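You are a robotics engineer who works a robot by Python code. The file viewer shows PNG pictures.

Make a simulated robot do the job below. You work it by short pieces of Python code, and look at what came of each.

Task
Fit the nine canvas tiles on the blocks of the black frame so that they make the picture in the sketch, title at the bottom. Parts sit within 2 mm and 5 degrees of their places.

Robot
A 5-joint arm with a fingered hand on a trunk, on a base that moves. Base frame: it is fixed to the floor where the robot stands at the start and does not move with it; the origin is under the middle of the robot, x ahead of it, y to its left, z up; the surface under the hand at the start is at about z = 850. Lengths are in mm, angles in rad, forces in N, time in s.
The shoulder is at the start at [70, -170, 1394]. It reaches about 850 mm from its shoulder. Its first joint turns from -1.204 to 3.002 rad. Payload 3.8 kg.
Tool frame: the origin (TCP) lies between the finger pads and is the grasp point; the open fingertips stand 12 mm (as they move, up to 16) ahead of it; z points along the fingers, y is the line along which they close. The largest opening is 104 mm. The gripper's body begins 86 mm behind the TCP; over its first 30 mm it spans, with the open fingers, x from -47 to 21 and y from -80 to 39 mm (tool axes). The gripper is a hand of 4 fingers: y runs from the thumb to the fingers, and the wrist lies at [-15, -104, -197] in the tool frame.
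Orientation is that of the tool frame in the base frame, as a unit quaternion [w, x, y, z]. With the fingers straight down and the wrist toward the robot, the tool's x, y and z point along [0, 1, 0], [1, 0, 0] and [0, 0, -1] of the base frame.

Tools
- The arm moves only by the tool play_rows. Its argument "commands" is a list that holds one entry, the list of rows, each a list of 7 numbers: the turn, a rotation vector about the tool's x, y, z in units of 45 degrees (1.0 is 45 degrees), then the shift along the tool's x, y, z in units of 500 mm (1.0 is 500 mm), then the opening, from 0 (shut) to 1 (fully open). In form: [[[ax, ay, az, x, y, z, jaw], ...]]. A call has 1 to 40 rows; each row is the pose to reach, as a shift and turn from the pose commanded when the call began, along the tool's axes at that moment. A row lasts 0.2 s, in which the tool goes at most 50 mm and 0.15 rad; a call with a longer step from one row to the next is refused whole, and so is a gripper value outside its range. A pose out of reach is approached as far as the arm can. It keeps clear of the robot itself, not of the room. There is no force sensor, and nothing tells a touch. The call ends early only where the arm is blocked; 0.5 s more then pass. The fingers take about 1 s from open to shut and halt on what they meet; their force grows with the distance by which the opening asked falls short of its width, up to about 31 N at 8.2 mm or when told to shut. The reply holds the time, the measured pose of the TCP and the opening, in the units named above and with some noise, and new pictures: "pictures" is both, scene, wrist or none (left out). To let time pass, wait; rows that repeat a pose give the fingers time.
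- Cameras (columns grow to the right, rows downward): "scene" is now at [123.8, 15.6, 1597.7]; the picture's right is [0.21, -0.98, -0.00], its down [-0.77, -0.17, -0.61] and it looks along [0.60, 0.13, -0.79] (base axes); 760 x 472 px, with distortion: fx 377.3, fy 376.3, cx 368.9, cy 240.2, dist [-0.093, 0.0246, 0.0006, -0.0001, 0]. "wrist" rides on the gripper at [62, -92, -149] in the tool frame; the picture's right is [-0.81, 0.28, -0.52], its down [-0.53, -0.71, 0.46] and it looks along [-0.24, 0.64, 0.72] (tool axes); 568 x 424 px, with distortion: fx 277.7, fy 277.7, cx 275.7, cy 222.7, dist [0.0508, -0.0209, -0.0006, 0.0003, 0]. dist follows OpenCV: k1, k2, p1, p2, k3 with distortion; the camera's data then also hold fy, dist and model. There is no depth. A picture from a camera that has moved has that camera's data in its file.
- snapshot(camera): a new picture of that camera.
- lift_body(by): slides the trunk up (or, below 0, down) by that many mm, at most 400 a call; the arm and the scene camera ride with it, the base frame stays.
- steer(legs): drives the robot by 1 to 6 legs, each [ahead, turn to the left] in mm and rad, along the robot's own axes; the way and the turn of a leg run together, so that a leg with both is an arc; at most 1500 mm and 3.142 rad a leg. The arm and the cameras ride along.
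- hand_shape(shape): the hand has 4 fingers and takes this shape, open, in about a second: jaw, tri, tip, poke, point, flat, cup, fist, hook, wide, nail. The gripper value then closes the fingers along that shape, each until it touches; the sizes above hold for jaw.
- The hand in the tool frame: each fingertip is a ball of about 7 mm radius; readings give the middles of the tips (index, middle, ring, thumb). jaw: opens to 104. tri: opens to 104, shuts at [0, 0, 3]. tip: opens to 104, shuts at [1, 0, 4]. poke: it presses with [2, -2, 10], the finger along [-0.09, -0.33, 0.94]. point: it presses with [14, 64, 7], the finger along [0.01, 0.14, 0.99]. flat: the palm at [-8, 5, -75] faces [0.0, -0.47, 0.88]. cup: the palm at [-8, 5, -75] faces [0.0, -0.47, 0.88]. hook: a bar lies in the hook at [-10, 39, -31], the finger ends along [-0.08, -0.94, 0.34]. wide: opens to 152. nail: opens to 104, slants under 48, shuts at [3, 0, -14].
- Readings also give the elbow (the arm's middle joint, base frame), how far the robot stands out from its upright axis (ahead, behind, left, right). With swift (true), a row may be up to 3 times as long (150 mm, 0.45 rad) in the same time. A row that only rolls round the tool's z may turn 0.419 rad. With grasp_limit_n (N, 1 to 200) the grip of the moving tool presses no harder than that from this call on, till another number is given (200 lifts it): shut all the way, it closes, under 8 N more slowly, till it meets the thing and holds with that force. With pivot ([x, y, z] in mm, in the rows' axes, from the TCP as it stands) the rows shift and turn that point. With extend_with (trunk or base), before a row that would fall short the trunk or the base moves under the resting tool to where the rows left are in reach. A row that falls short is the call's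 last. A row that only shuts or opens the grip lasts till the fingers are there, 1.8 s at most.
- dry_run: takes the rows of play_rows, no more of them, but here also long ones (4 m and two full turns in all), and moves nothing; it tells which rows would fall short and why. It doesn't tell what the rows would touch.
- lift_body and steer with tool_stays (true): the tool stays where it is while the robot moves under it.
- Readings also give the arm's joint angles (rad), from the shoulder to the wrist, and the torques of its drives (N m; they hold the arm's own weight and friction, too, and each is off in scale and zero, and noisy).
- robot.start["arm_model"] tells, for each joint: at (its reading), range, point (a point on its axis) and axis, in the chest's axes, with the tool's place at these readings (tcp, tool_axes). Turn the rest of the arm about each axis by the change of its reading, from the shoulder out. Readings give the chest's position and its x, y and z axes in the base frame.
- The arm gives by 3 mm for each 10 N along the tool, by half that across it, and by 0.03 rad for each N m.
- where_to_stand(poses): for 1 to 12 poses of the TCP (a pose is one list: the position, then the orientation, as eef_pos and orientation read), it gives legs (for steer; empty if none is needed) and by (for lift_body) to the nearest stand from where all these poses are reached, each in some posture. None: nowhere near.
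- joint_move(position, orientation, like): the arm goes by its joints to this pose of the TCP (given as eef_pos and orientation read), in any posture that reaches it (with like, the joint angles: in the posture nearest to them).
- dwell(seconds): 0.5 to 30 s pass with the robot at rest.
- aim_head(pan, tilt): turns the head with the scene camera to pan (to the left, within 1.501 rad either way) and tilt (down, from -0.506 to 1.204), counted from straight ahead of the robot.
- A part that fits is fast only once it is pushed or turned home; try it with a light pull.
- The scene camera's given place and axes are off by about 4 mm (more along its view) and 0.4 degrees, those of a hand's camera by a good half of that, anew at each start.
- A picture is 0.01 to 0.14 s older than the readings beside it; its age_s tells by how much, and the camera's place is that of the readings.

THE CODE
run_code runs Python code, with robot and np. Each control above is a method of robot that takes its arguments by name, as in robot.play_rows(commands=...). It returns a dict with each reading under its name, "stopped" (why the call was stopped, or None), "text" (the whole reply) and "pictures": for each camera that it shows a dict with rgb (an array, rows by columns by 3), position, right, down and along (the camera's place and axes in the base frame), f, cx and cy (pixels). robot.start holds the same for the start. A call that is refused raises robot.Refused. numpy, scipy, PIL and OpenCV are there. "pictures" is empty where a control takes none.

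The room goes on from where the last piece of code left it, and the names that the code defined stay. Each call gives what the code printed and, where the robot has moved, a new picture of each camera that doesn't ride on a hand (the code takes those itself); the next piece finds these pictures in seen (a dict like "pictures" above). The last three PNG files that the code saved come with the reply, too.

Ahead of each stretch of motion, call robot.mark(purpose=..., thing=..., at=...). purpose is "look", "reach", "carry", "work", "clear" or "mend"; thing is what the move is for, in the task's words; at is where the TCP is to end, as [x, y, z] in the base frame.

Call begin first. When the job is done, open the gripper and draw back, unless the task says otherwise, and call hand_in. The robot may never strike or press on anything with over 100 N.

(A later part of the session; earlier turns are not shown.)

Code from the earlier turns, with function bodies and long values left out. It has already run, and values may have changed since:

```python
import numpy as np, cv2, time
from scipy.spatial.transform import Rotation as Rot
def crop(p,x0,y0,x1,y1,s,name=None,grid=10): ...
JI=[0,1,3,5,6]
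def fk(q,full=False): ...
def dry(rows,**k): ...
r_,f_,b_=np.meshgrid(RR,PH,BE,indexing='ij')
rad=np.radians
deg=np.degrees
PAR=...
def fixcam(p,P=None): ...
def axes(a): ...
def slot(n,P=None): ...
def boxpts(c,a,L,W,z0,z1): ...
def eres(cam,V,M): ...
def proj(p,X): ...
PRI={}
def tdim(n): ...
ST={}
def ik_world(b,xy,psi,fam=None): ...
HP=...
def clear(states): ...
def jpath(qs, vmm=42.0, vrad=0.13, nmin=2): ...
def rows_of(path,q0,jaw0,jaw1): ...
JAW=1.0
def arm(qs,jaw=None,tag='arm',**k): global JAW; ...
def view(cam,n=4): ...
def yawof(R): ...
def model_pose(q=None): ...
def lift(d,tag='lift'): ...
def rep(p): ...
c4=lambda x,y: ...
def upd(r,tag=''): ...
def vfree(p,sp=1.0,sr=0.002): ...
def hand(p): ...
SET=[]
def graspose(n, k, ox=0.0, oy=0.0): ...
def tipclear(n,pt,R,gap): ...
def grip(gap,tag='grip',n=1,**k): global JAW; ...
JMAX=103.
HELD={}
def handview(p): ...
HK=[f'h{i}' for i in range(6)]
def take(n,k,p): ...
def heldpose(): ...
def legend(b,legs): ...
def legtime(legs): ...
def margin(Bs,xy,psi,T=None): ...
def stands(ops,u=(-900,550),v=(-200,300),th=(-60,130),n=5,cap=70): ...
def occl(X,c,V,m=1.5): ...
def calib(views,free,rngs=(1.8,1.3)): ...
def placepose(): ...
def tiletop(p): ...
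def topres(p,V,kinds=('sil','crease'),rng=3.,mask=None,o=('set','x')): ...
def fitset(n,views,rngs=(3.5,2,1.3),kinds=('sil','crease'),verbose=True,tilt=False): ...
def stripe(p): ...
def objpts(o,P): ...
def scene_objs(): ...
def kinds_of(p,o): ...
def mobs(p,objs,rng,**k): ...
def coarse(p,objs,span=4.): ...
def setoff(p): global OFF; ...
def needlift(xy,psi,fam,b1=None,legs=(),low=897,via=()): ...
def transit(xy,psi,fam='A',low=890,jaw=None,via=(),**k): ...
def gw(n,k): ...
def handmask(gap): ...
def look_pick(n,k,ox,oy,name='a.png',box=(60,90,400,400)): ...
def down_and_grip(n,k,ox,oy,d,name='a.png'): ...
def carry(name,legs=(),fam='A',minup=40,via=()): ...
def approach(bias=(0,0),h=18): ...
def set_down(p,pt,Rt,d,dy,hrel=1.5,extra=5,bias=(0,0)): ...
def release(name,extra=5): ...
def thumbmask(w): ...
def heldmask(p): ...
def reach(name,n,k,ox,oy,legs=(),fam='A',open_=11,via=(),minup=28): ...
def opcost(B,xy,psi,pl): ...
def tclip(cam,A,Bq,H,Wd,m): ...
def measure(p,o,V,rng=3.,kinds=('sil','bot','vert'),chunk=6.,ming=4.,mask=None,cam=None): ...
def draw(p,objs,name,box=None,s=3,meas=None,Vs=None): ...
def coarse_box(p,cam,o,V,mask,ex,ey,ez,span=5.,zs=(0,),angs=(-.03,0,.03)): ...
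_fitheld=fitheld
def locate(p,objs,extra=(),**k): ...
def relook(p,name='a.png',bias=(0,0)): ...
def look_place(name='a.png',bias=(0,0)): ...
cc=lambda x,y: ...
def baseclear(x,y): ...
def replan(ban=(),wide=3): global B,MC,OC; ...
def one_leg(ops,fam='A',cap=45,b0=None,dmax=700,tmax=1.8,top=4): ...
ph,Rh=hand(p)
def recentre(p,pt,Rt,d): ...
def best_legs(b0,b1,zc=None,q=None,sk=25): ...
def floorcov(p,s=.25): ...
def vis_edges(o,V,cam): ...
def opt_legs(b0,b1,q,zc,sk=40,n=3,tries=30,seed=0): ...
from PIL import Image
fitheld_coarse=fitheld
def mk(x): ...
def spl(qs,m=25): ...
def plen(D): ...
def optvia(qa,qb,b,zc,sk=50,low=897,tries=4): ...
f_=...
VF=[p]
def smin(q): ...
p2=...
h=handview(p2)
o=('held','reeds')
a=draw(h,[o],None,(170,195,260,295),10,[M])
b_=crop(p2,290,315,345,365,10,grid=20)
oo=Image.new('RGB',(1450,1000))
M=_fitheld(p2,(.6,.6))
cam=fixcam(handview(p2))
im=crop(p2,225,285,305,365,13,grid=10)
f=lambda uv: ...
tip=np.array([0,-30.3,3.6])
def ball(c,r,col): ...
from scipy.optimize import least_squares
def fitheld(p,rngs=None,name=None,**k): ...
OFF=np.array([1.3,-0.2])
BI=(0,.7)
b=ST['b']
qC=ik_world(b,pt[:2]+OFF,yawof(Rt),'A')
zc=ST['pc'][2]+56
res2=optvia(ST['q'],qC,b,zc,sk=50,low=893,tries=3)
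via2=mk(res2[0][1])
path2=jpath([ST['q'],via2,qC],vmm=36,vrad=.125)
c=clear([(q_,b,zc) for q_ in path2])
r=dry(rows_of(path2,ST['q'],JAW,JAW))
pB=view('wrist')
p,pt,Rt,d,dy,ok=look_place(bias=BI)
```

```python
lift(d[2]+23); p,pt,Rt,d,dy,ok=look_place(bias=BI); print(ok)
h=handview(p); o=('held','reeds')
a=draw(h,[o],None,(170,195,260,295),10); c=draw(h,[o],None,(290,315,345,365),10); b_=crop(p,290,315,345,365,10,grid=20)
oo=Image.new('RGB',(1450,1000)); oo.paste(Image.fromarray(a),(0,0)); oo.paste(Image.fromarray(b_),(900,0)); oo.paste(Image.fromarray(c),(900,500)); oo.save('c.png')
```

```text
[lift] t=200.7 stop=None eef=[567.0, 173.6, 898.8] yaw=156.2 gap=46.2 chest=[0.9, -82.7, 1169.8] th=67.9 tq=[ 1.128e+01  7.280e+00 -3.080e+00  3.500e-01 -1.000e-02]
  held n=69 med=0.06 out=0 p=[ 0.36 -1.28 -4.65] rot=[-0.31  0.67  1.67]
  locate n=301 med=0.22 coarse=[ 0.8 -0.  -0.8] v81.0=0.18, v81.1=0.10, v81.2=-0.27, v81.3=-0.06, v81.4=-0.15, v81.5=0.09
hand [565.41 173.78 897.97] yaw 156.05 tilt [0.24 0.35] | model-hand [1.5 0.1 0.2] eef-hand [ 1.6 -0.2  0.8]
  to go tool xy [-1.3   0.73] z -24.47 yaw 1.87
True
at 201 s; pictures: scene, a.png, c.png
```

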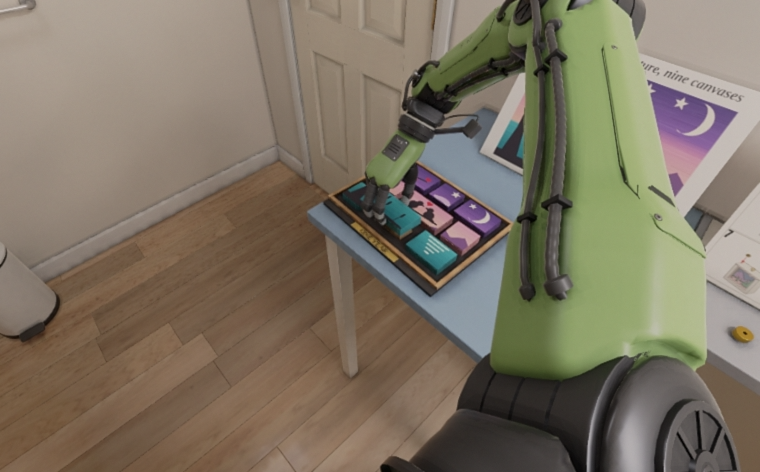

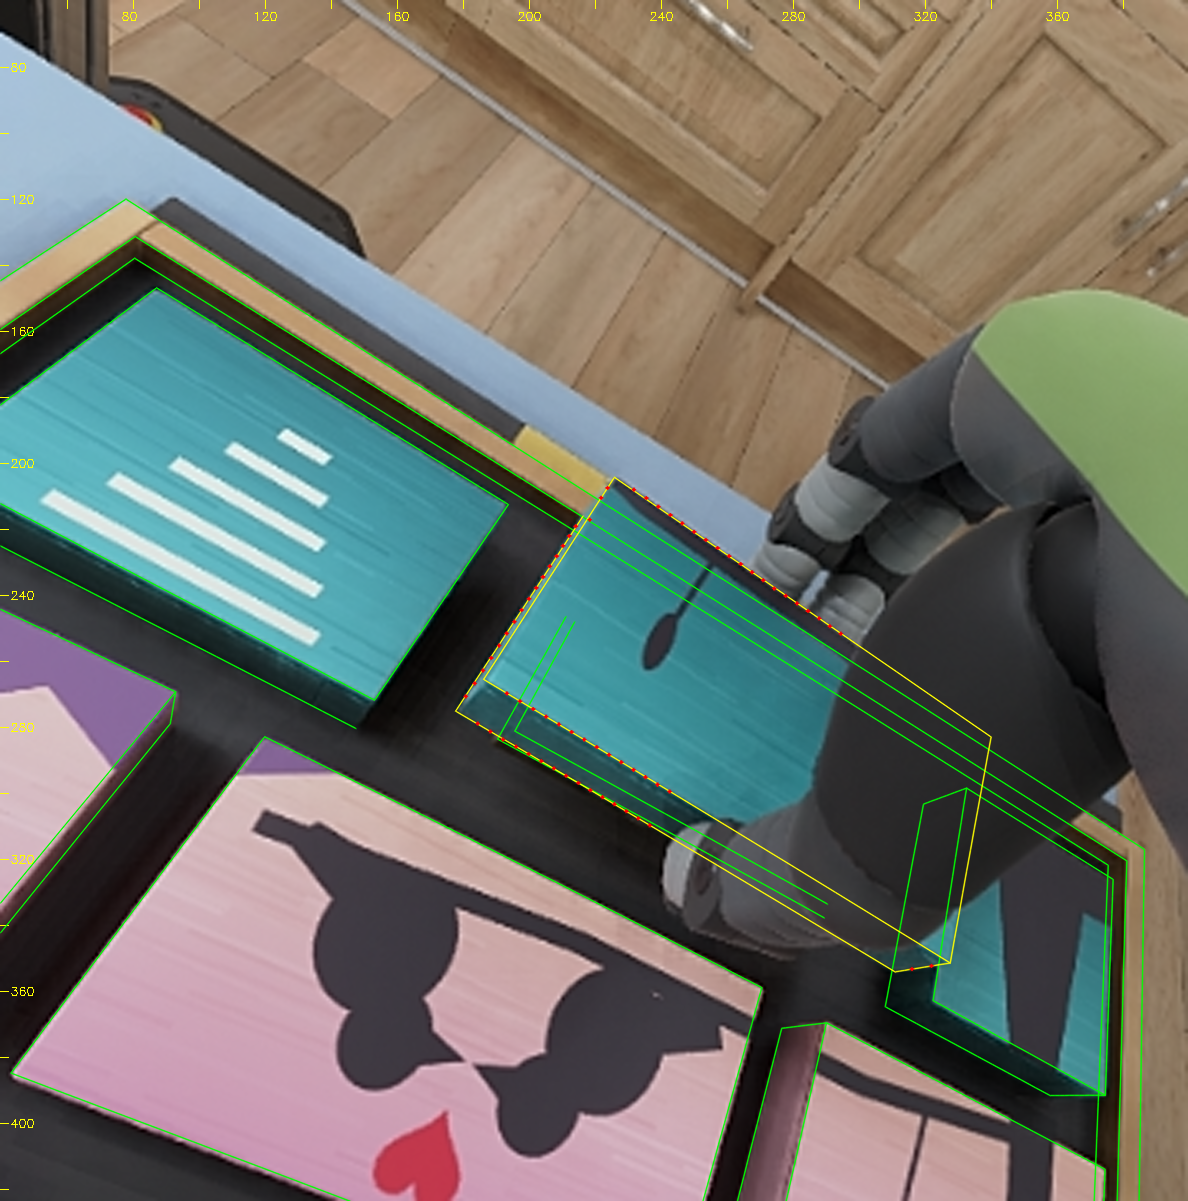

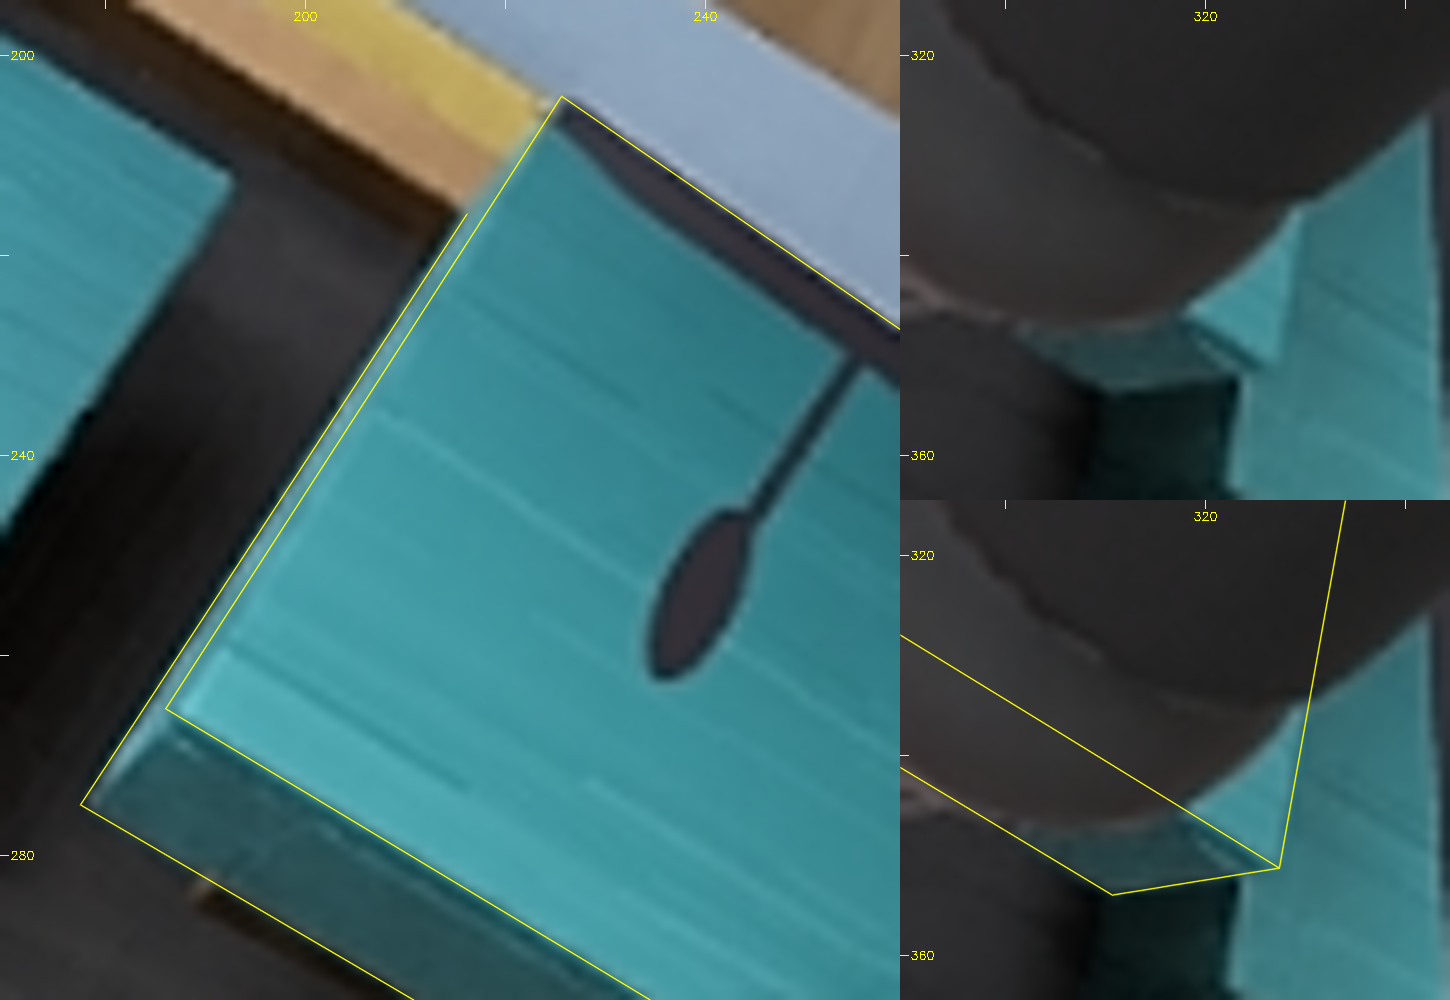

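```python
p,pt,Rt,d,dy,ok=set_down(p,pt,Rt,d,dy,hrel=5.0,bias=BI); print(ok)
```

```text
[arm 2] t=202.4 stop=None eef=[567.5, 175.1, 904.5] yaw=158.4 gap=45.1 chest=[0.9, -82.7, 1170.0] th=67.9 tq=[12.24  7.07 -2.88  0.44  0.  ]
[lift] t=203.4 stop=None eef=[567.8, 174.8, 877.9] yaw=158.4 gap=44.4 chest=[0.4, -83.1, 1143.9] th=67.9 tq=[11.25  6.85 -2.79  0.36 -0.03]
  held n=67 med=0.04 out=1 p=[ 0.43 -0.76 -4.1 ] rot=[ 0.25 -0.33  0.61]
  locate n=305 med=0.26 coarse=[-0.8 -1.6 -0. ] v82.0=-0.86, v82.1=-0.94, v82.2=0.86, v82.3=-0.12, v82.4=-0.16, v82.5=0.00
hand [565.23 175.19 878.33] yaw 158.22 tilt [ 0.11 -0.32] | model-hand [1.6 0.3 0.5] eef-hand [ 2.6 -0.4 -0.4]
  to go tool xy [-0.01 -0.43] z -4.28 yaw -1.36
   tile du,dv,dz 0.07 -1.19 4.29
True
at 203 s; pictures: scene, b.png
```

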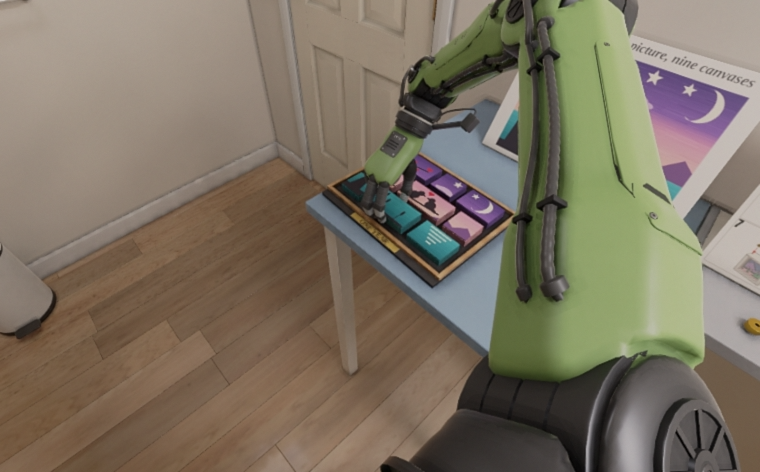

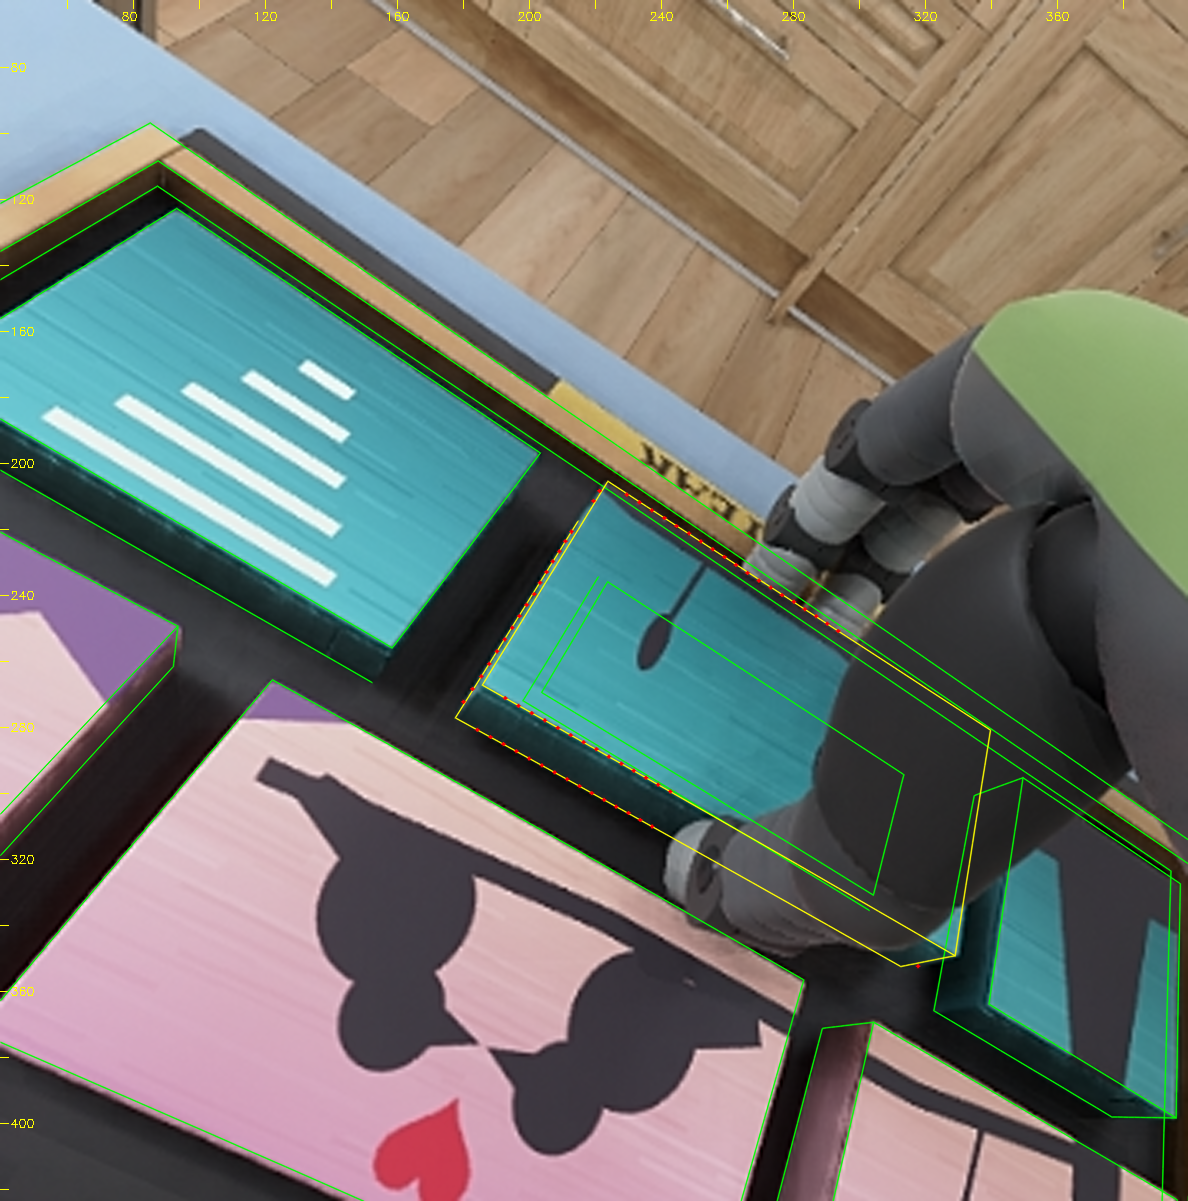

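```python
p=release('reeds tile',extra=.7); VF.append(p); fitheld=fitheld_coarse
```

```text
[open] t=204.4 stop=None eef=[567.3, 174.8, 877.6] yaw=158.2 gap=50.7 chest=[0.3, -83.0, 1143.9] th=67.9 tq=[11.7   7.95 -3.24  0.25  0.06]
   tips [[9.8, 32.4, 3.9], [-7.8, 32.7, 4.3], [-25.1, -5.2, -64.8], [1.5, -33.5, 3.1]]
  locate n=312 med=0.26 coarse=[-0.8 -1.6 -0. ] v83.0=-0.74, v83.1=-1.18, v83.2=0.86, v83.3=-0.11, v83.4=-0.16, v83.5=-0.04
  set n=55 med=0.11 reeds.du=0.68±0.077, reeds.dv=1.43±0.22, reeds.dz=3.51±0.36, reeds.da=-0.07±0.003
at 204 s; pictures: scene, c.png
```

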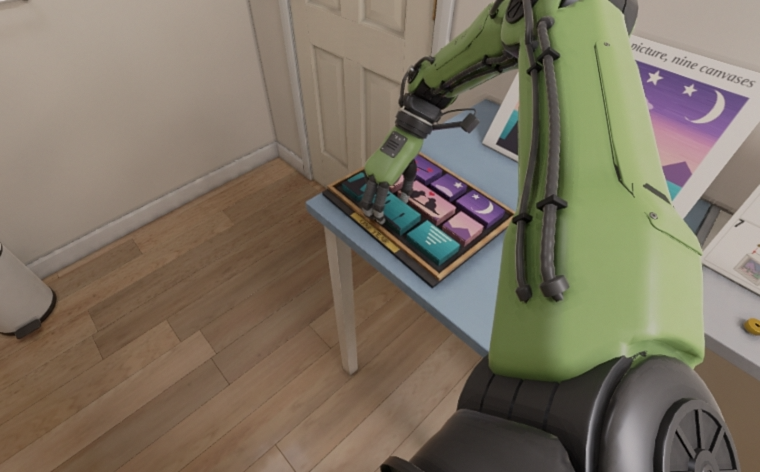

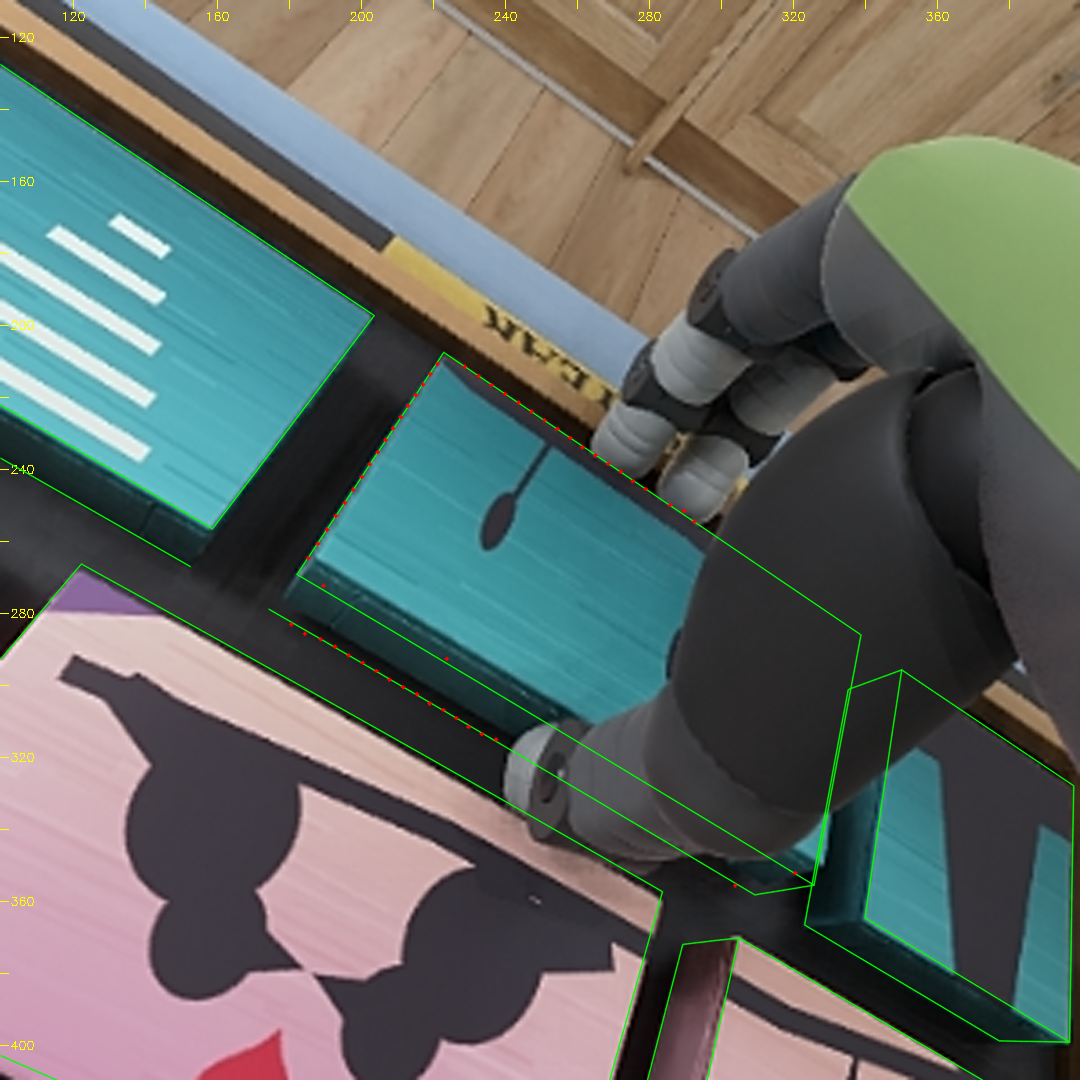

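```python
Image.fromarray(crop(p,160,180,360,380,6,grid=20)).save('b.png')
s=view('scene'); Image.fromarray(crop(s,300,130,520,300,6,grid=20)).save('a.png')
```

```text
at 204 s; pictures: b.png, a.png
```

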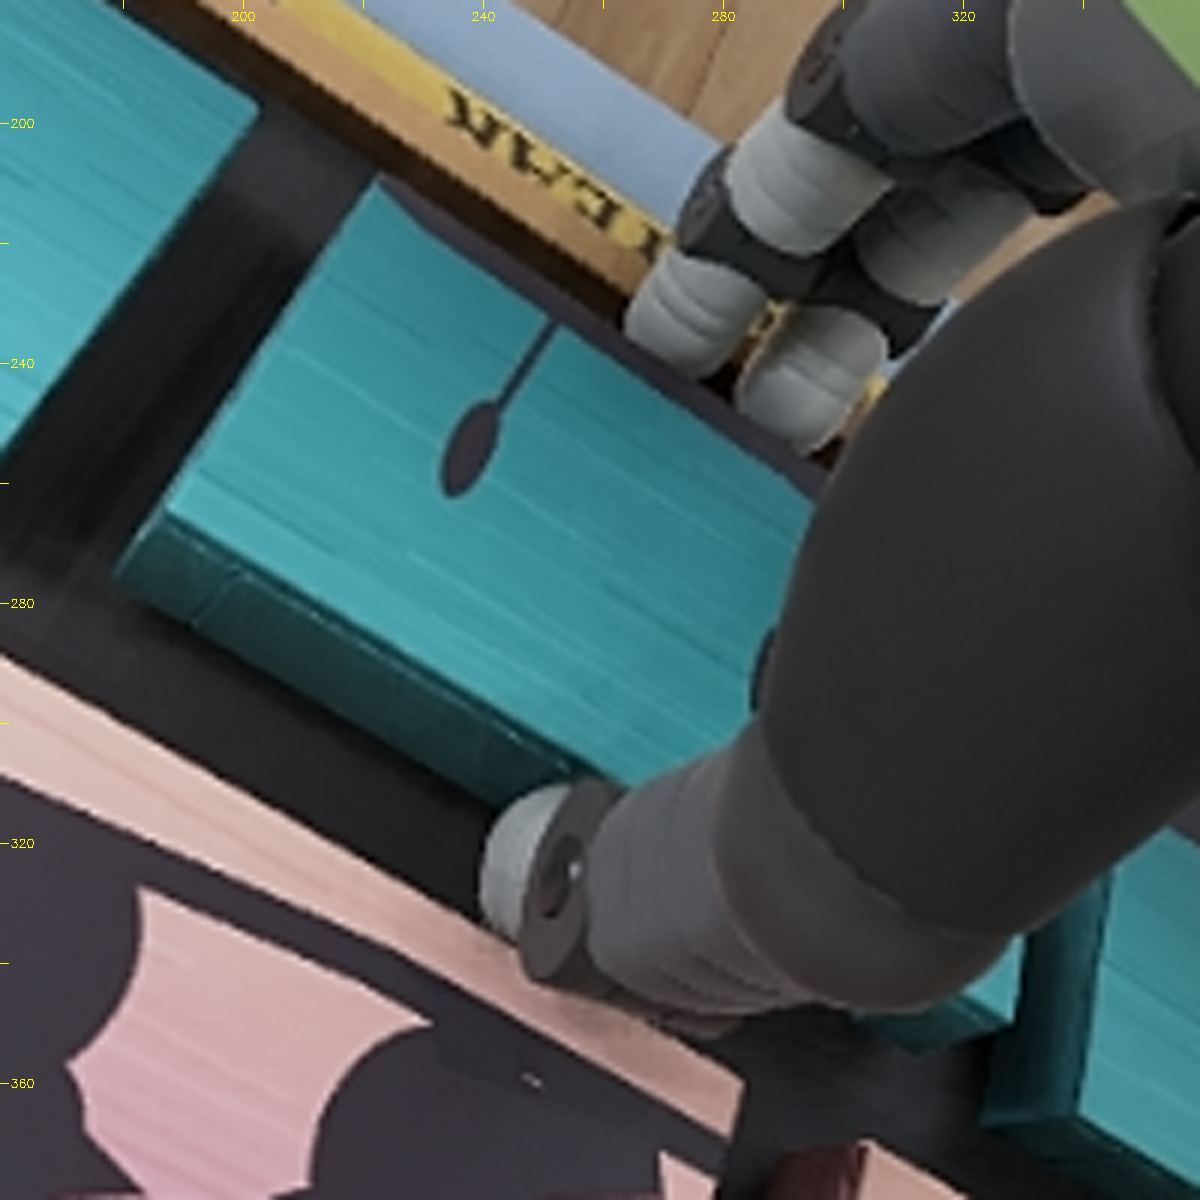

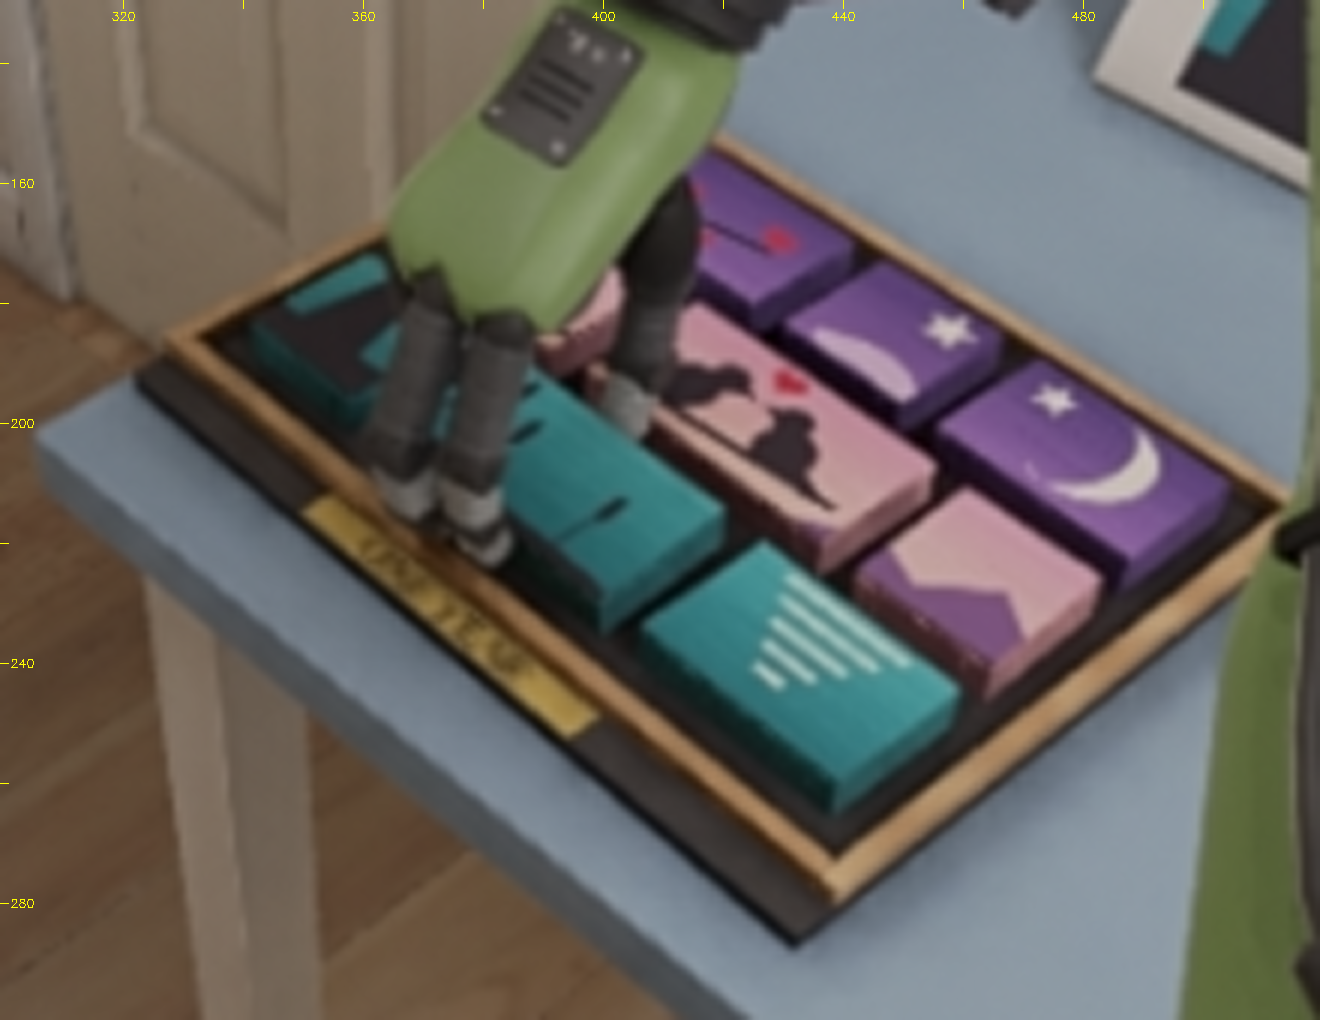

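```python
def tilepts(n,x):
    # x: du,dv,dz of the bottom centre, rotation about u, v, z (deg)
    L,W=tdim(n); r,f=axes(PAR['fa']); A=np.array([r,f,[0,0,1.]]).T
    V0=boxpts(np.zeros(3),np.pi/2,L,W,0,PAR['T'])
    c=np.r_[slot(n)[:2],PAR['zp']]
    Vw=boxpts(slot(n),PAR['fa'],L,W,PAR['zp'],PAR['zp']+PAR['T']); Vl=(Vw-c)@A
    return (Vl@Rot.from_rotvec(rad(np.array(x[3:6]))).as_matrix().T+x[:3])@A.T+c,Vl
V,Vl=tilepts('reeds',np.zeros(6)); print(Vl.round(1)); cam=fixcam(p); print(proj(cam,V).round(1))
def corner(su,sv,top): return int(np.argmax((Vl[:,0]*su>0)&(Vl[:,1]*sv>0)&((Vl[:,2]>5)==top)))
obsC={corner(1,-1,True):(222.2,207.7),corner(1,1,True):(186.3,264.3),corner(1,1,False):(177.8,275.5),corner(-1,1,True):(328.0,350.5),corner(-1,1,False):(312,355.3)}
def fC(x): V,_=tilepts('reeds',x); return np.r_[(proj(cam,V[list(obsC)])-np.array(list(obsC.values()))).ravel()/.4,x/[5,5,5,10,10,5]]
sC=least_squares(fC,np.zeros(6)); print(sC.x.round(2),(sC.fun[:10]*.4).round(1))
def fit6(n,views,x0,rngs=(1.5,1.,.8),kinds=('sil','bot','vert','crease')):
    x=np.array(x0,float); o=('set',n)
    for rng in rngs:
        Ms=[measure(v,o,tilepts(n,x)[0],rng,mask=v['mask'],chunk=4.,kinds=kinds) for v in views]; cams=[fixcam(v) for v in views]
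        def f(y):
            V=tilepts(n,y)[0]; E=[]
            for c_,M in zip(cams,Ms):
                if len(M): e=eres(c_,V,M); E.append(np.clip(M[:,7]/15,.3,1)*np.sign(e)*np.sqrt(.1225*np.log1p((e/.35)**2))/.5)
            return np.r_[np.concatenate(E),y/[4,4,4,8,8,5]]
        s=least_squares(f,x); x=s.x
    sd=np.sqrt(np.diag(np.linalg.inv(s.jac.T@s.jac))); V=tilepts(n,x)[0]
    print(f'  {n:7s} n={[len(M) for M in Ms]} du,dv,dz={x[:3].round(2)} ±{sd[:3].round(2)} rot={x[3:].round(2)} ±{sd[3:].round(2)}'); return x,Ms,V
x6,Ms,V=fit6('reeds',[p],sC.x)
r_,f_=axes(PAR['fa']); A_=np.array([r_,f_,[0,0,1.]]).T; print(((V-np.r_[slot('reeds')[:2],PAR['zp']])@A_).round(1))
draw(p,[],'b.png',(160,180,360,380),6,Ms,Vs=[(('set','reeds'),V)]);
ph,Rh=hand(p); print('tips in slot frame',(((np.array(ST['fingertips'])@Rh.T+ph)-np.r_[slot('reeds')[:2],PAR['zp']])@A_).round(1))
```

```text
[[-50.6 -25.2  16.8]
 [ 50.6 -25.2  16.8]
 [ 50.6  25.2  16.8]
 [-50.6  25.2  16.8]
 [-50.6 -25.2   0. ]
 [ 50.6 -25.2   0. ]
 [ 50.6  25.2   0. ]
 [-50.6  25.2   0. ]]
[[336.5 286. ]
 [222.5 209.2]
 [182.8 269.9]
 [323.3 354.1]
 [322.2 292. ]
 [213.8 220.6]
 [175.  279.2]
 [307.4 356.8]]
[-0.06 -0.59  1.8   4.93  0.88 -0.36] [ 1.1  0.1 -0.2 -0.2 -0.6  0.6  0.3 -0.5 -0.3  0.1]
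Traceback (most recent call last):
  File "code110", line 25, in <module>
    x6,Ms,V=fit6('reeds',[p],sC.x)
            ~~~~^^^^^^^^^^^^^^^^^^
  File "code110", line 22, in fit6
    s=least_squares(f,x); x=s.x
  File "code110", line 21, in f
    return np.r_[np.concatenate(E),y/[4,4,4,8,8,5]]
                 ~~~~~~~~~~~~~~^^^
ValueError: need at least one array to concatenate
at 204 s; pictures: none, as the robot has not moved
```

```python
p['mask']=p['hmask']|handmask(51)
x6,Ms,V=fit6('reeds',[p],sC.x)
r_,f_=axes(PAR['fa']); A_=np.array([r_,f_,[0,0,1.]]).T; print(((V-np.r_[slot('reeds')[:2],PAR['zp']])@A_).round(1))
draw(p,[],'b.png',(160,180,360,380),6,Ms,Vs=[(('set','reeds'),V)]);
ph,Rh=hand(p); print('tips in slot frame',(((np.array(ST['fingertips'])@Rh.T+ph)-np.r_[slot('reeds')[:2],PAR['zp']])@A_).round(1))
```

```text
  reeds   n=[54] du,dv,dz=[ 0.43 -0.89  1.22] ±[0.26 0.38 0.78] rot=[ 5.01  0.52 -0.29] ±[0.3  0.81 0.34]
[[-50.1 -27.2  16.2]
 [ 51.  -27.7  15.3]
 [ 51.3  22.5  19.7]
 [-49.8  22.9  20.6]
 [-50.3 -25.7  -0.5]
 [ 50.8 -26.2  -1.4]
 [ 51.1  23.9   3. ]
 [-50.   24.4   3.9]]
tips in slot frame [[ 11.  -34.3  12.8]
 [ -6.6 -35.2  12.3]
 [-25.7   1.8  81.4]
 [  0.2  31.3  13.7]]
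at 204 s; pictures: b.png
```

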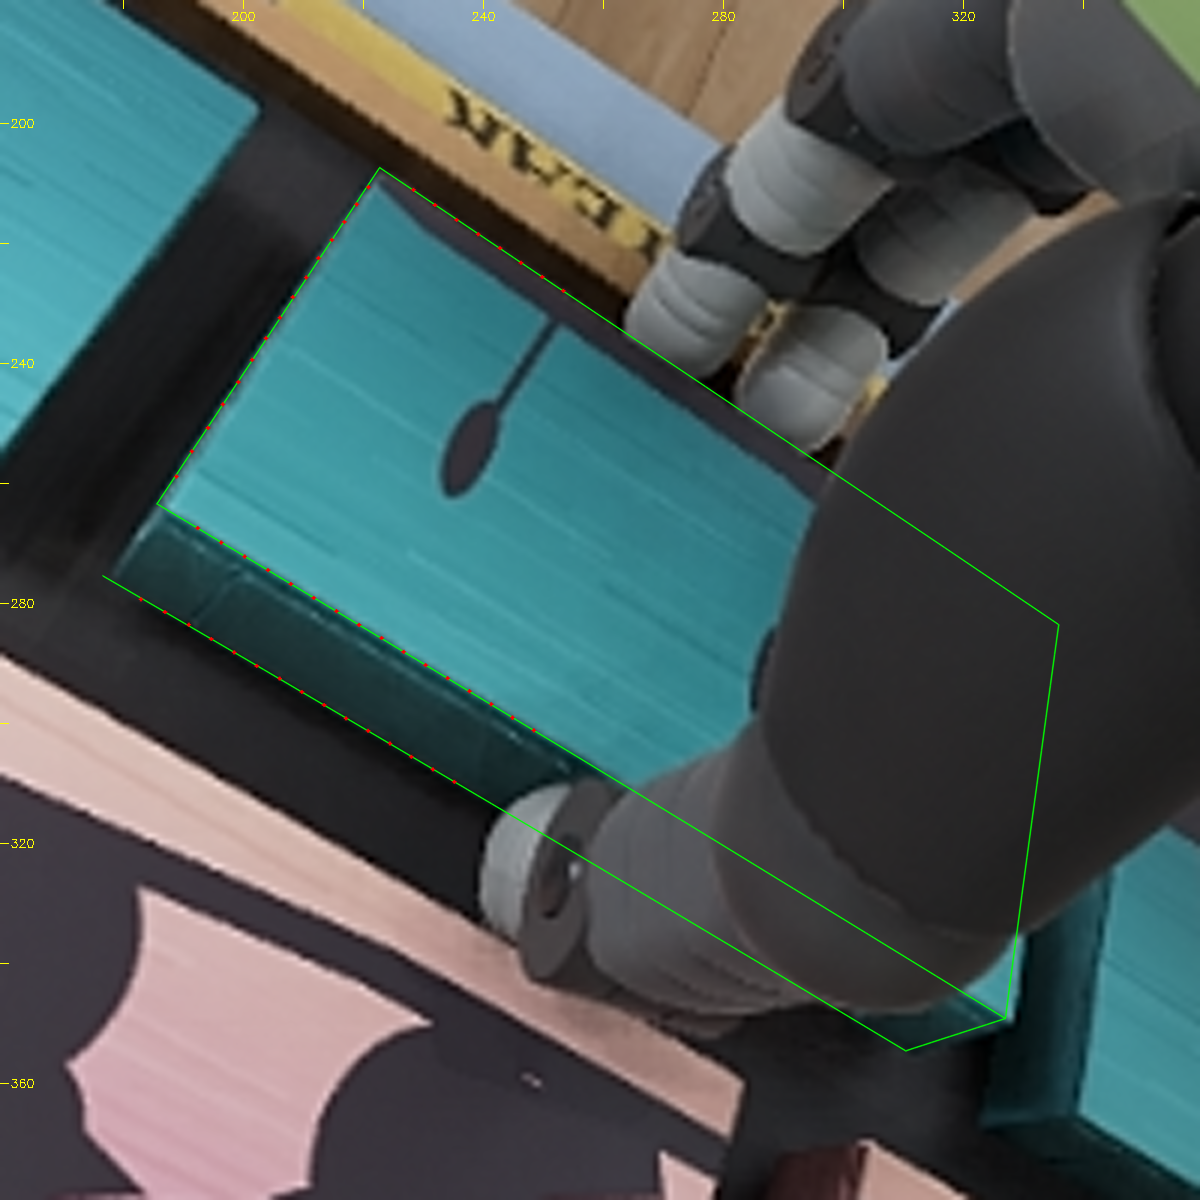

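```python
lift(24)
def viewset():
    p=view('wrist'); p['hmask']=handmask(JAW*JMAX); p['mask']=p['hmask']
    locate(p,[o for o in scene_objs() if o!=('set','reeds')]); rep(p); return p
for s_ in('.du','.dv','.dz','.da'): PAR['reeds'+s_]=0.
p=viewset()
xa,Ms,Va=fit6('reeds',[p],x6); xb,Ms2,Vb=fit6('reeds',[p],np.zeros(6))
a=draw(p,[],None,(140,190,340,390),4,Ms,Vs=[(('set','reeds'),Va)]); b_=draw(p,[],None,(140,190,340,390),4,Ms2,Vs=[(('set','reeds'),tilepts('reeds',np.zeros(6))[0])])
Image.fromarray(np.hstack([a,b_])).save('b.png')
```

```text
[lift] t=205.4 stop=None eef=[566.5, 175.1, 900.6] yaw=158.2 gap=52.4 chest=[0.1, -82.3, 1165.5] th=67.9 tq=[12.32  7.92 -3.15  0.51  0.11]
  locate n=370 med=0.27 coarse=[-0.8 -0.8 -0.8] v85.0=-1.96, v85.1=-1.57, v85.2=-0.74, v85.3=0.11, v85.4=-0.30, v85.5=-0.06
hand [564.57 174.61 901.02] yaw 158.11 tilt [-0.1  -0.15] | model-hand [0.8 0.7 0.2] eef-hand [ 1.9  0.5 -0.4]
  reeds   n=[67] du,dv,dz=[0.91 1.37 3.06] ±[0.23 0.9  1.46] rot=[ 9.73  0.28 -0.38] ±[0.68 0.61 0.39]
  reeds   n=[70] du,dv,dz=[ 0.94 -0.38 -0.35] ±[0.27 0.44 0.71] rot=[ 0.13 -0.24  0.01] ±[0.42 0.76 0.38]
at 205 s; pictures: scene, b.png
```

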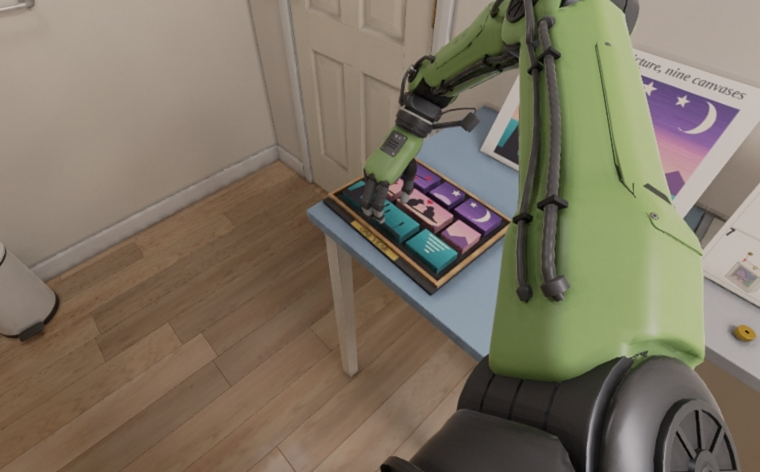

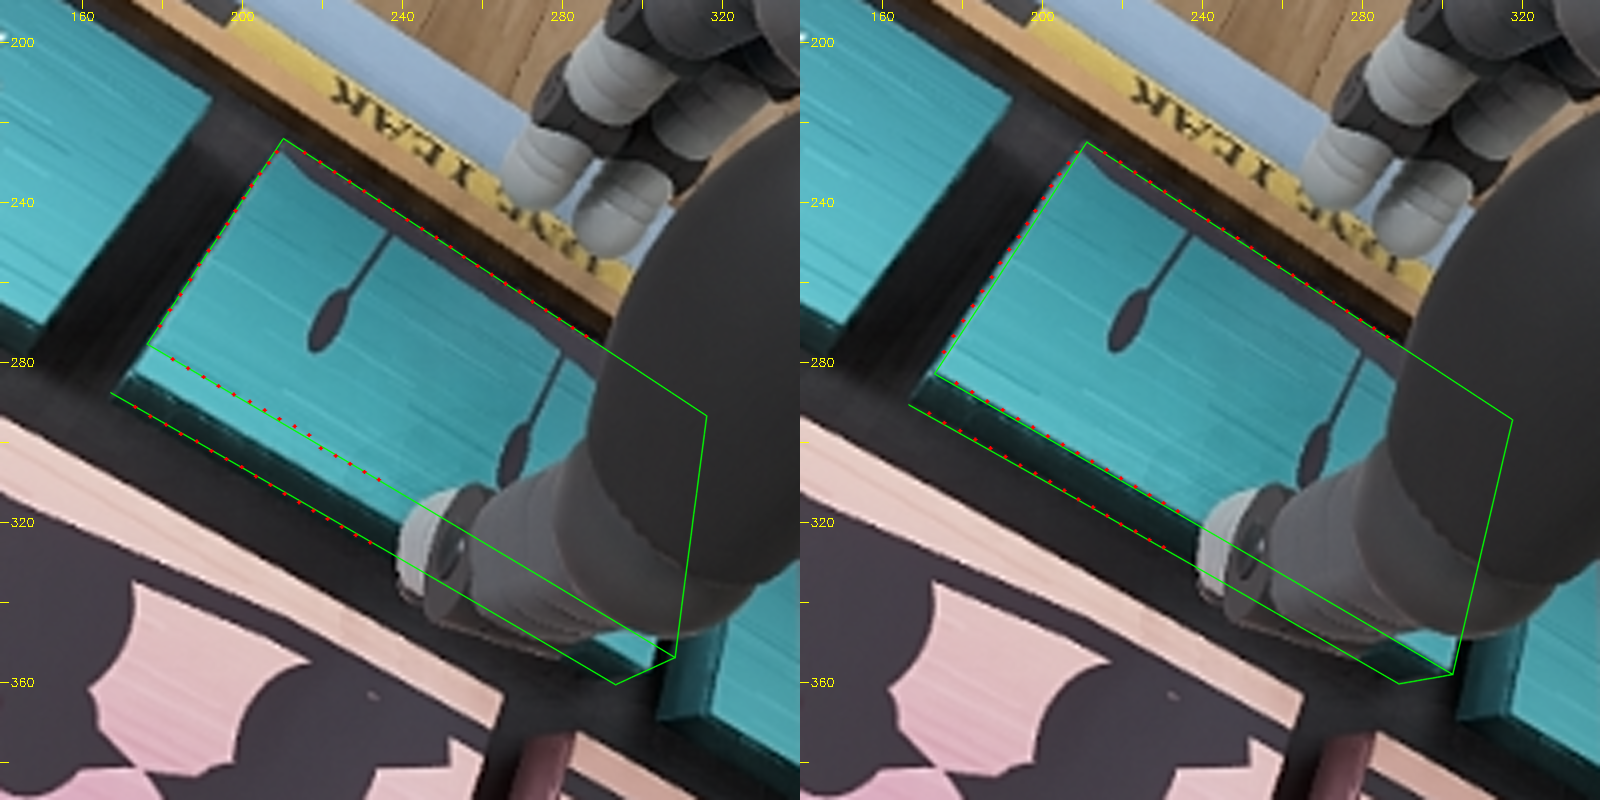

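```python
pD=p
robot.mark(purpose='clear',thing='reeds tile',at=[float(ST['pe'][0]),float(ST['pe'][1]),float(ST['pe'][2]+220)])
lift(220)
grip(JMAX,'open')
pE=view('wrist'); sE=view('scene')
Image.fromarray(crop(sE,300,150,520,380,5,grid=20)).save('a.png')
Image.fromarray(np.clip(pE['rgb'],0,255).astype(np.uint8)).resize((1136,848),Image.BICUBIC).save('b.png')
```

```text
[lift] t=208.2 stop=None eef=[566.8, 174.2, 1121.9] yaw=158.2 gap=52.0 chest=[-0.1, -83.7, 1386.9] th=67.9 tq=[12.16  7.08 -3.4   0.51  0.06]
[open] t=213.4 stop=None eef=[567.9, 175.0, 1121.7] yaw=158.2 gap=96.4 chest=[0.6, -83.3, 1386.0] th=67.9 tq=[12.15  7.62 -3.15  0.46  0.03]
   tips [[9.5, 59.1, 2.7], [-8.1, 58.3, 3.7], [-25.3, -7.5, -54.8], [-0.2, -59.3, 1.6]]
at 215 s; pictures: scene, a.png, b.png
```

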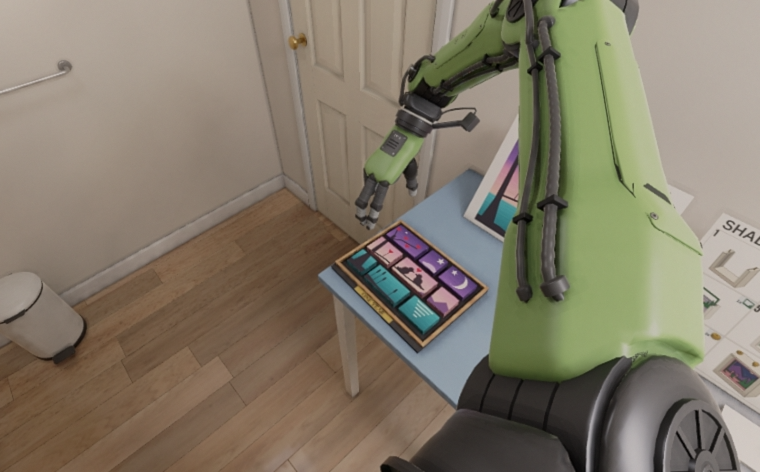

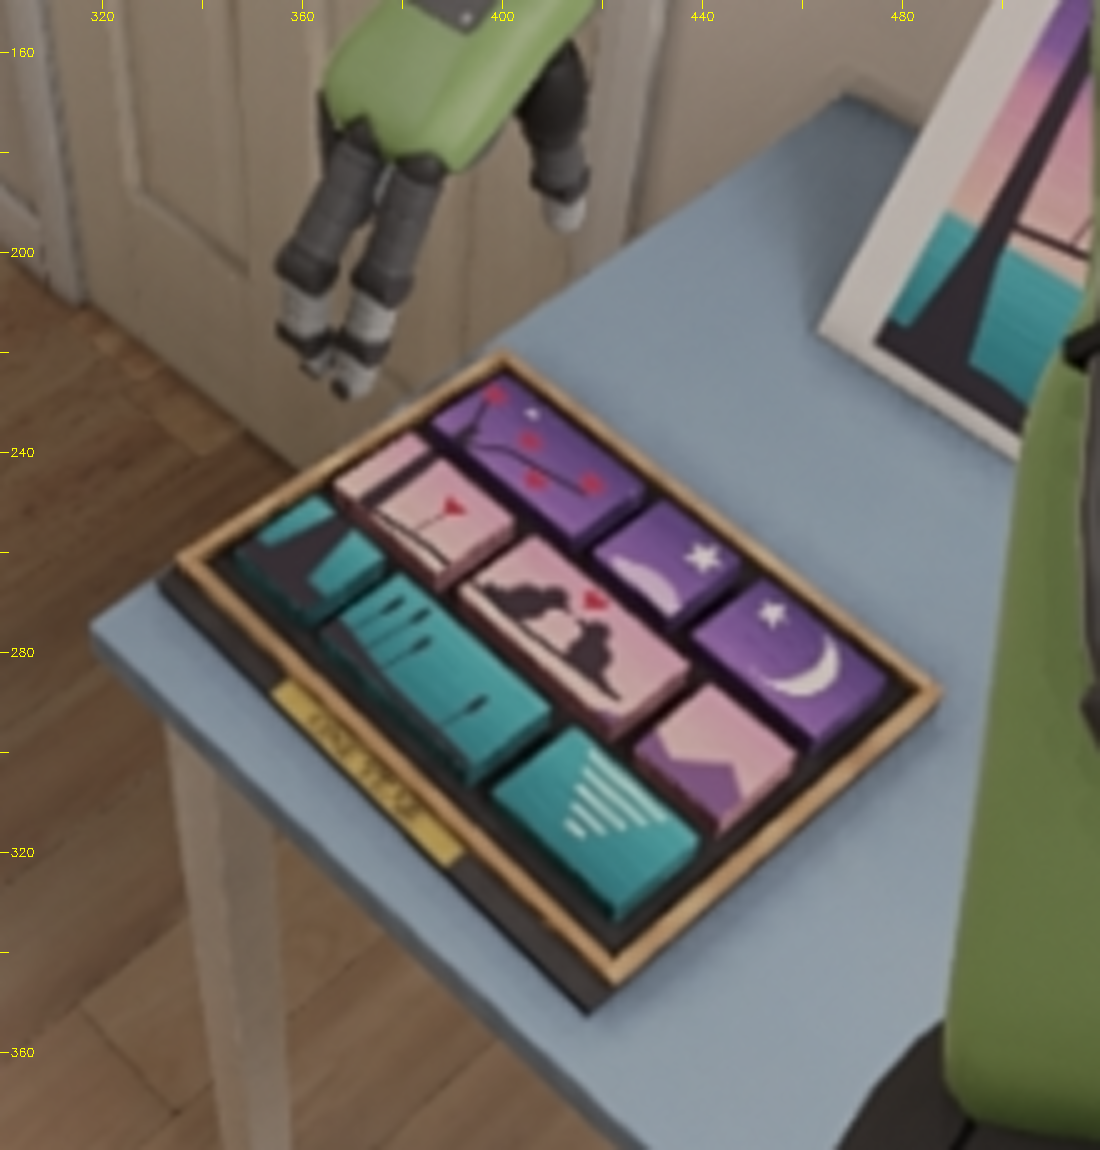

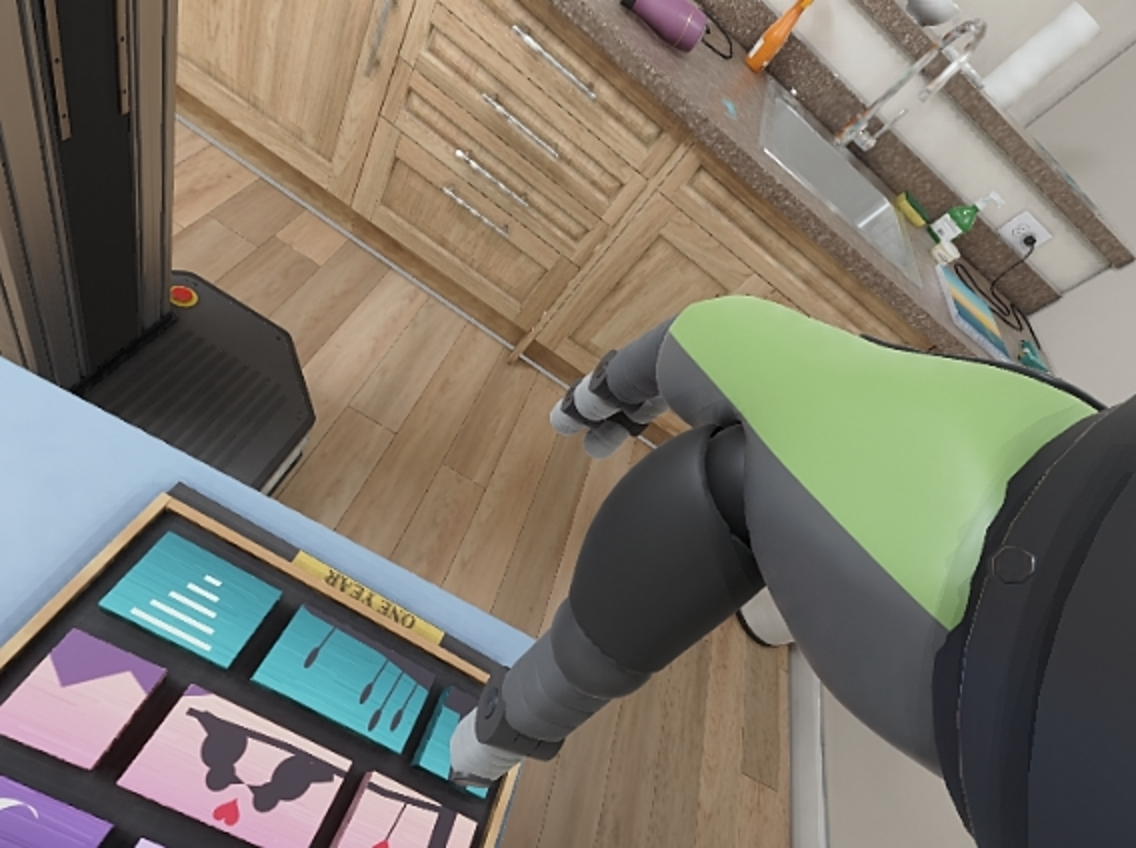

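```python
for m in SET: print(m,[round(float(PAR[m+s_]),2) for s_ in('.du','.dv','.dz')],round(deg(PAR[m+'.da']),2))
```

```text
refl [0.1, 0.08, -0.56] -0.06
cloud [-0.17, -0.44, -0.92] -0.08
moon [0.5, -0.33, -0.82] -0.41
root [0.46, -0.1, -0.58] 0.12
mount [0.47, -0.19, -0.4] 1.18
hearts [0.32, -0.22, -0.66] -0.02
birds [0.6, -0.9, -1.09] 0.13
trunk [-0.44, -0.67, -0.68] 0.04
reeds [0.0, 0.0, 0.0] 0.0
at 215 s; pictures: none, as the robot has not moved
```

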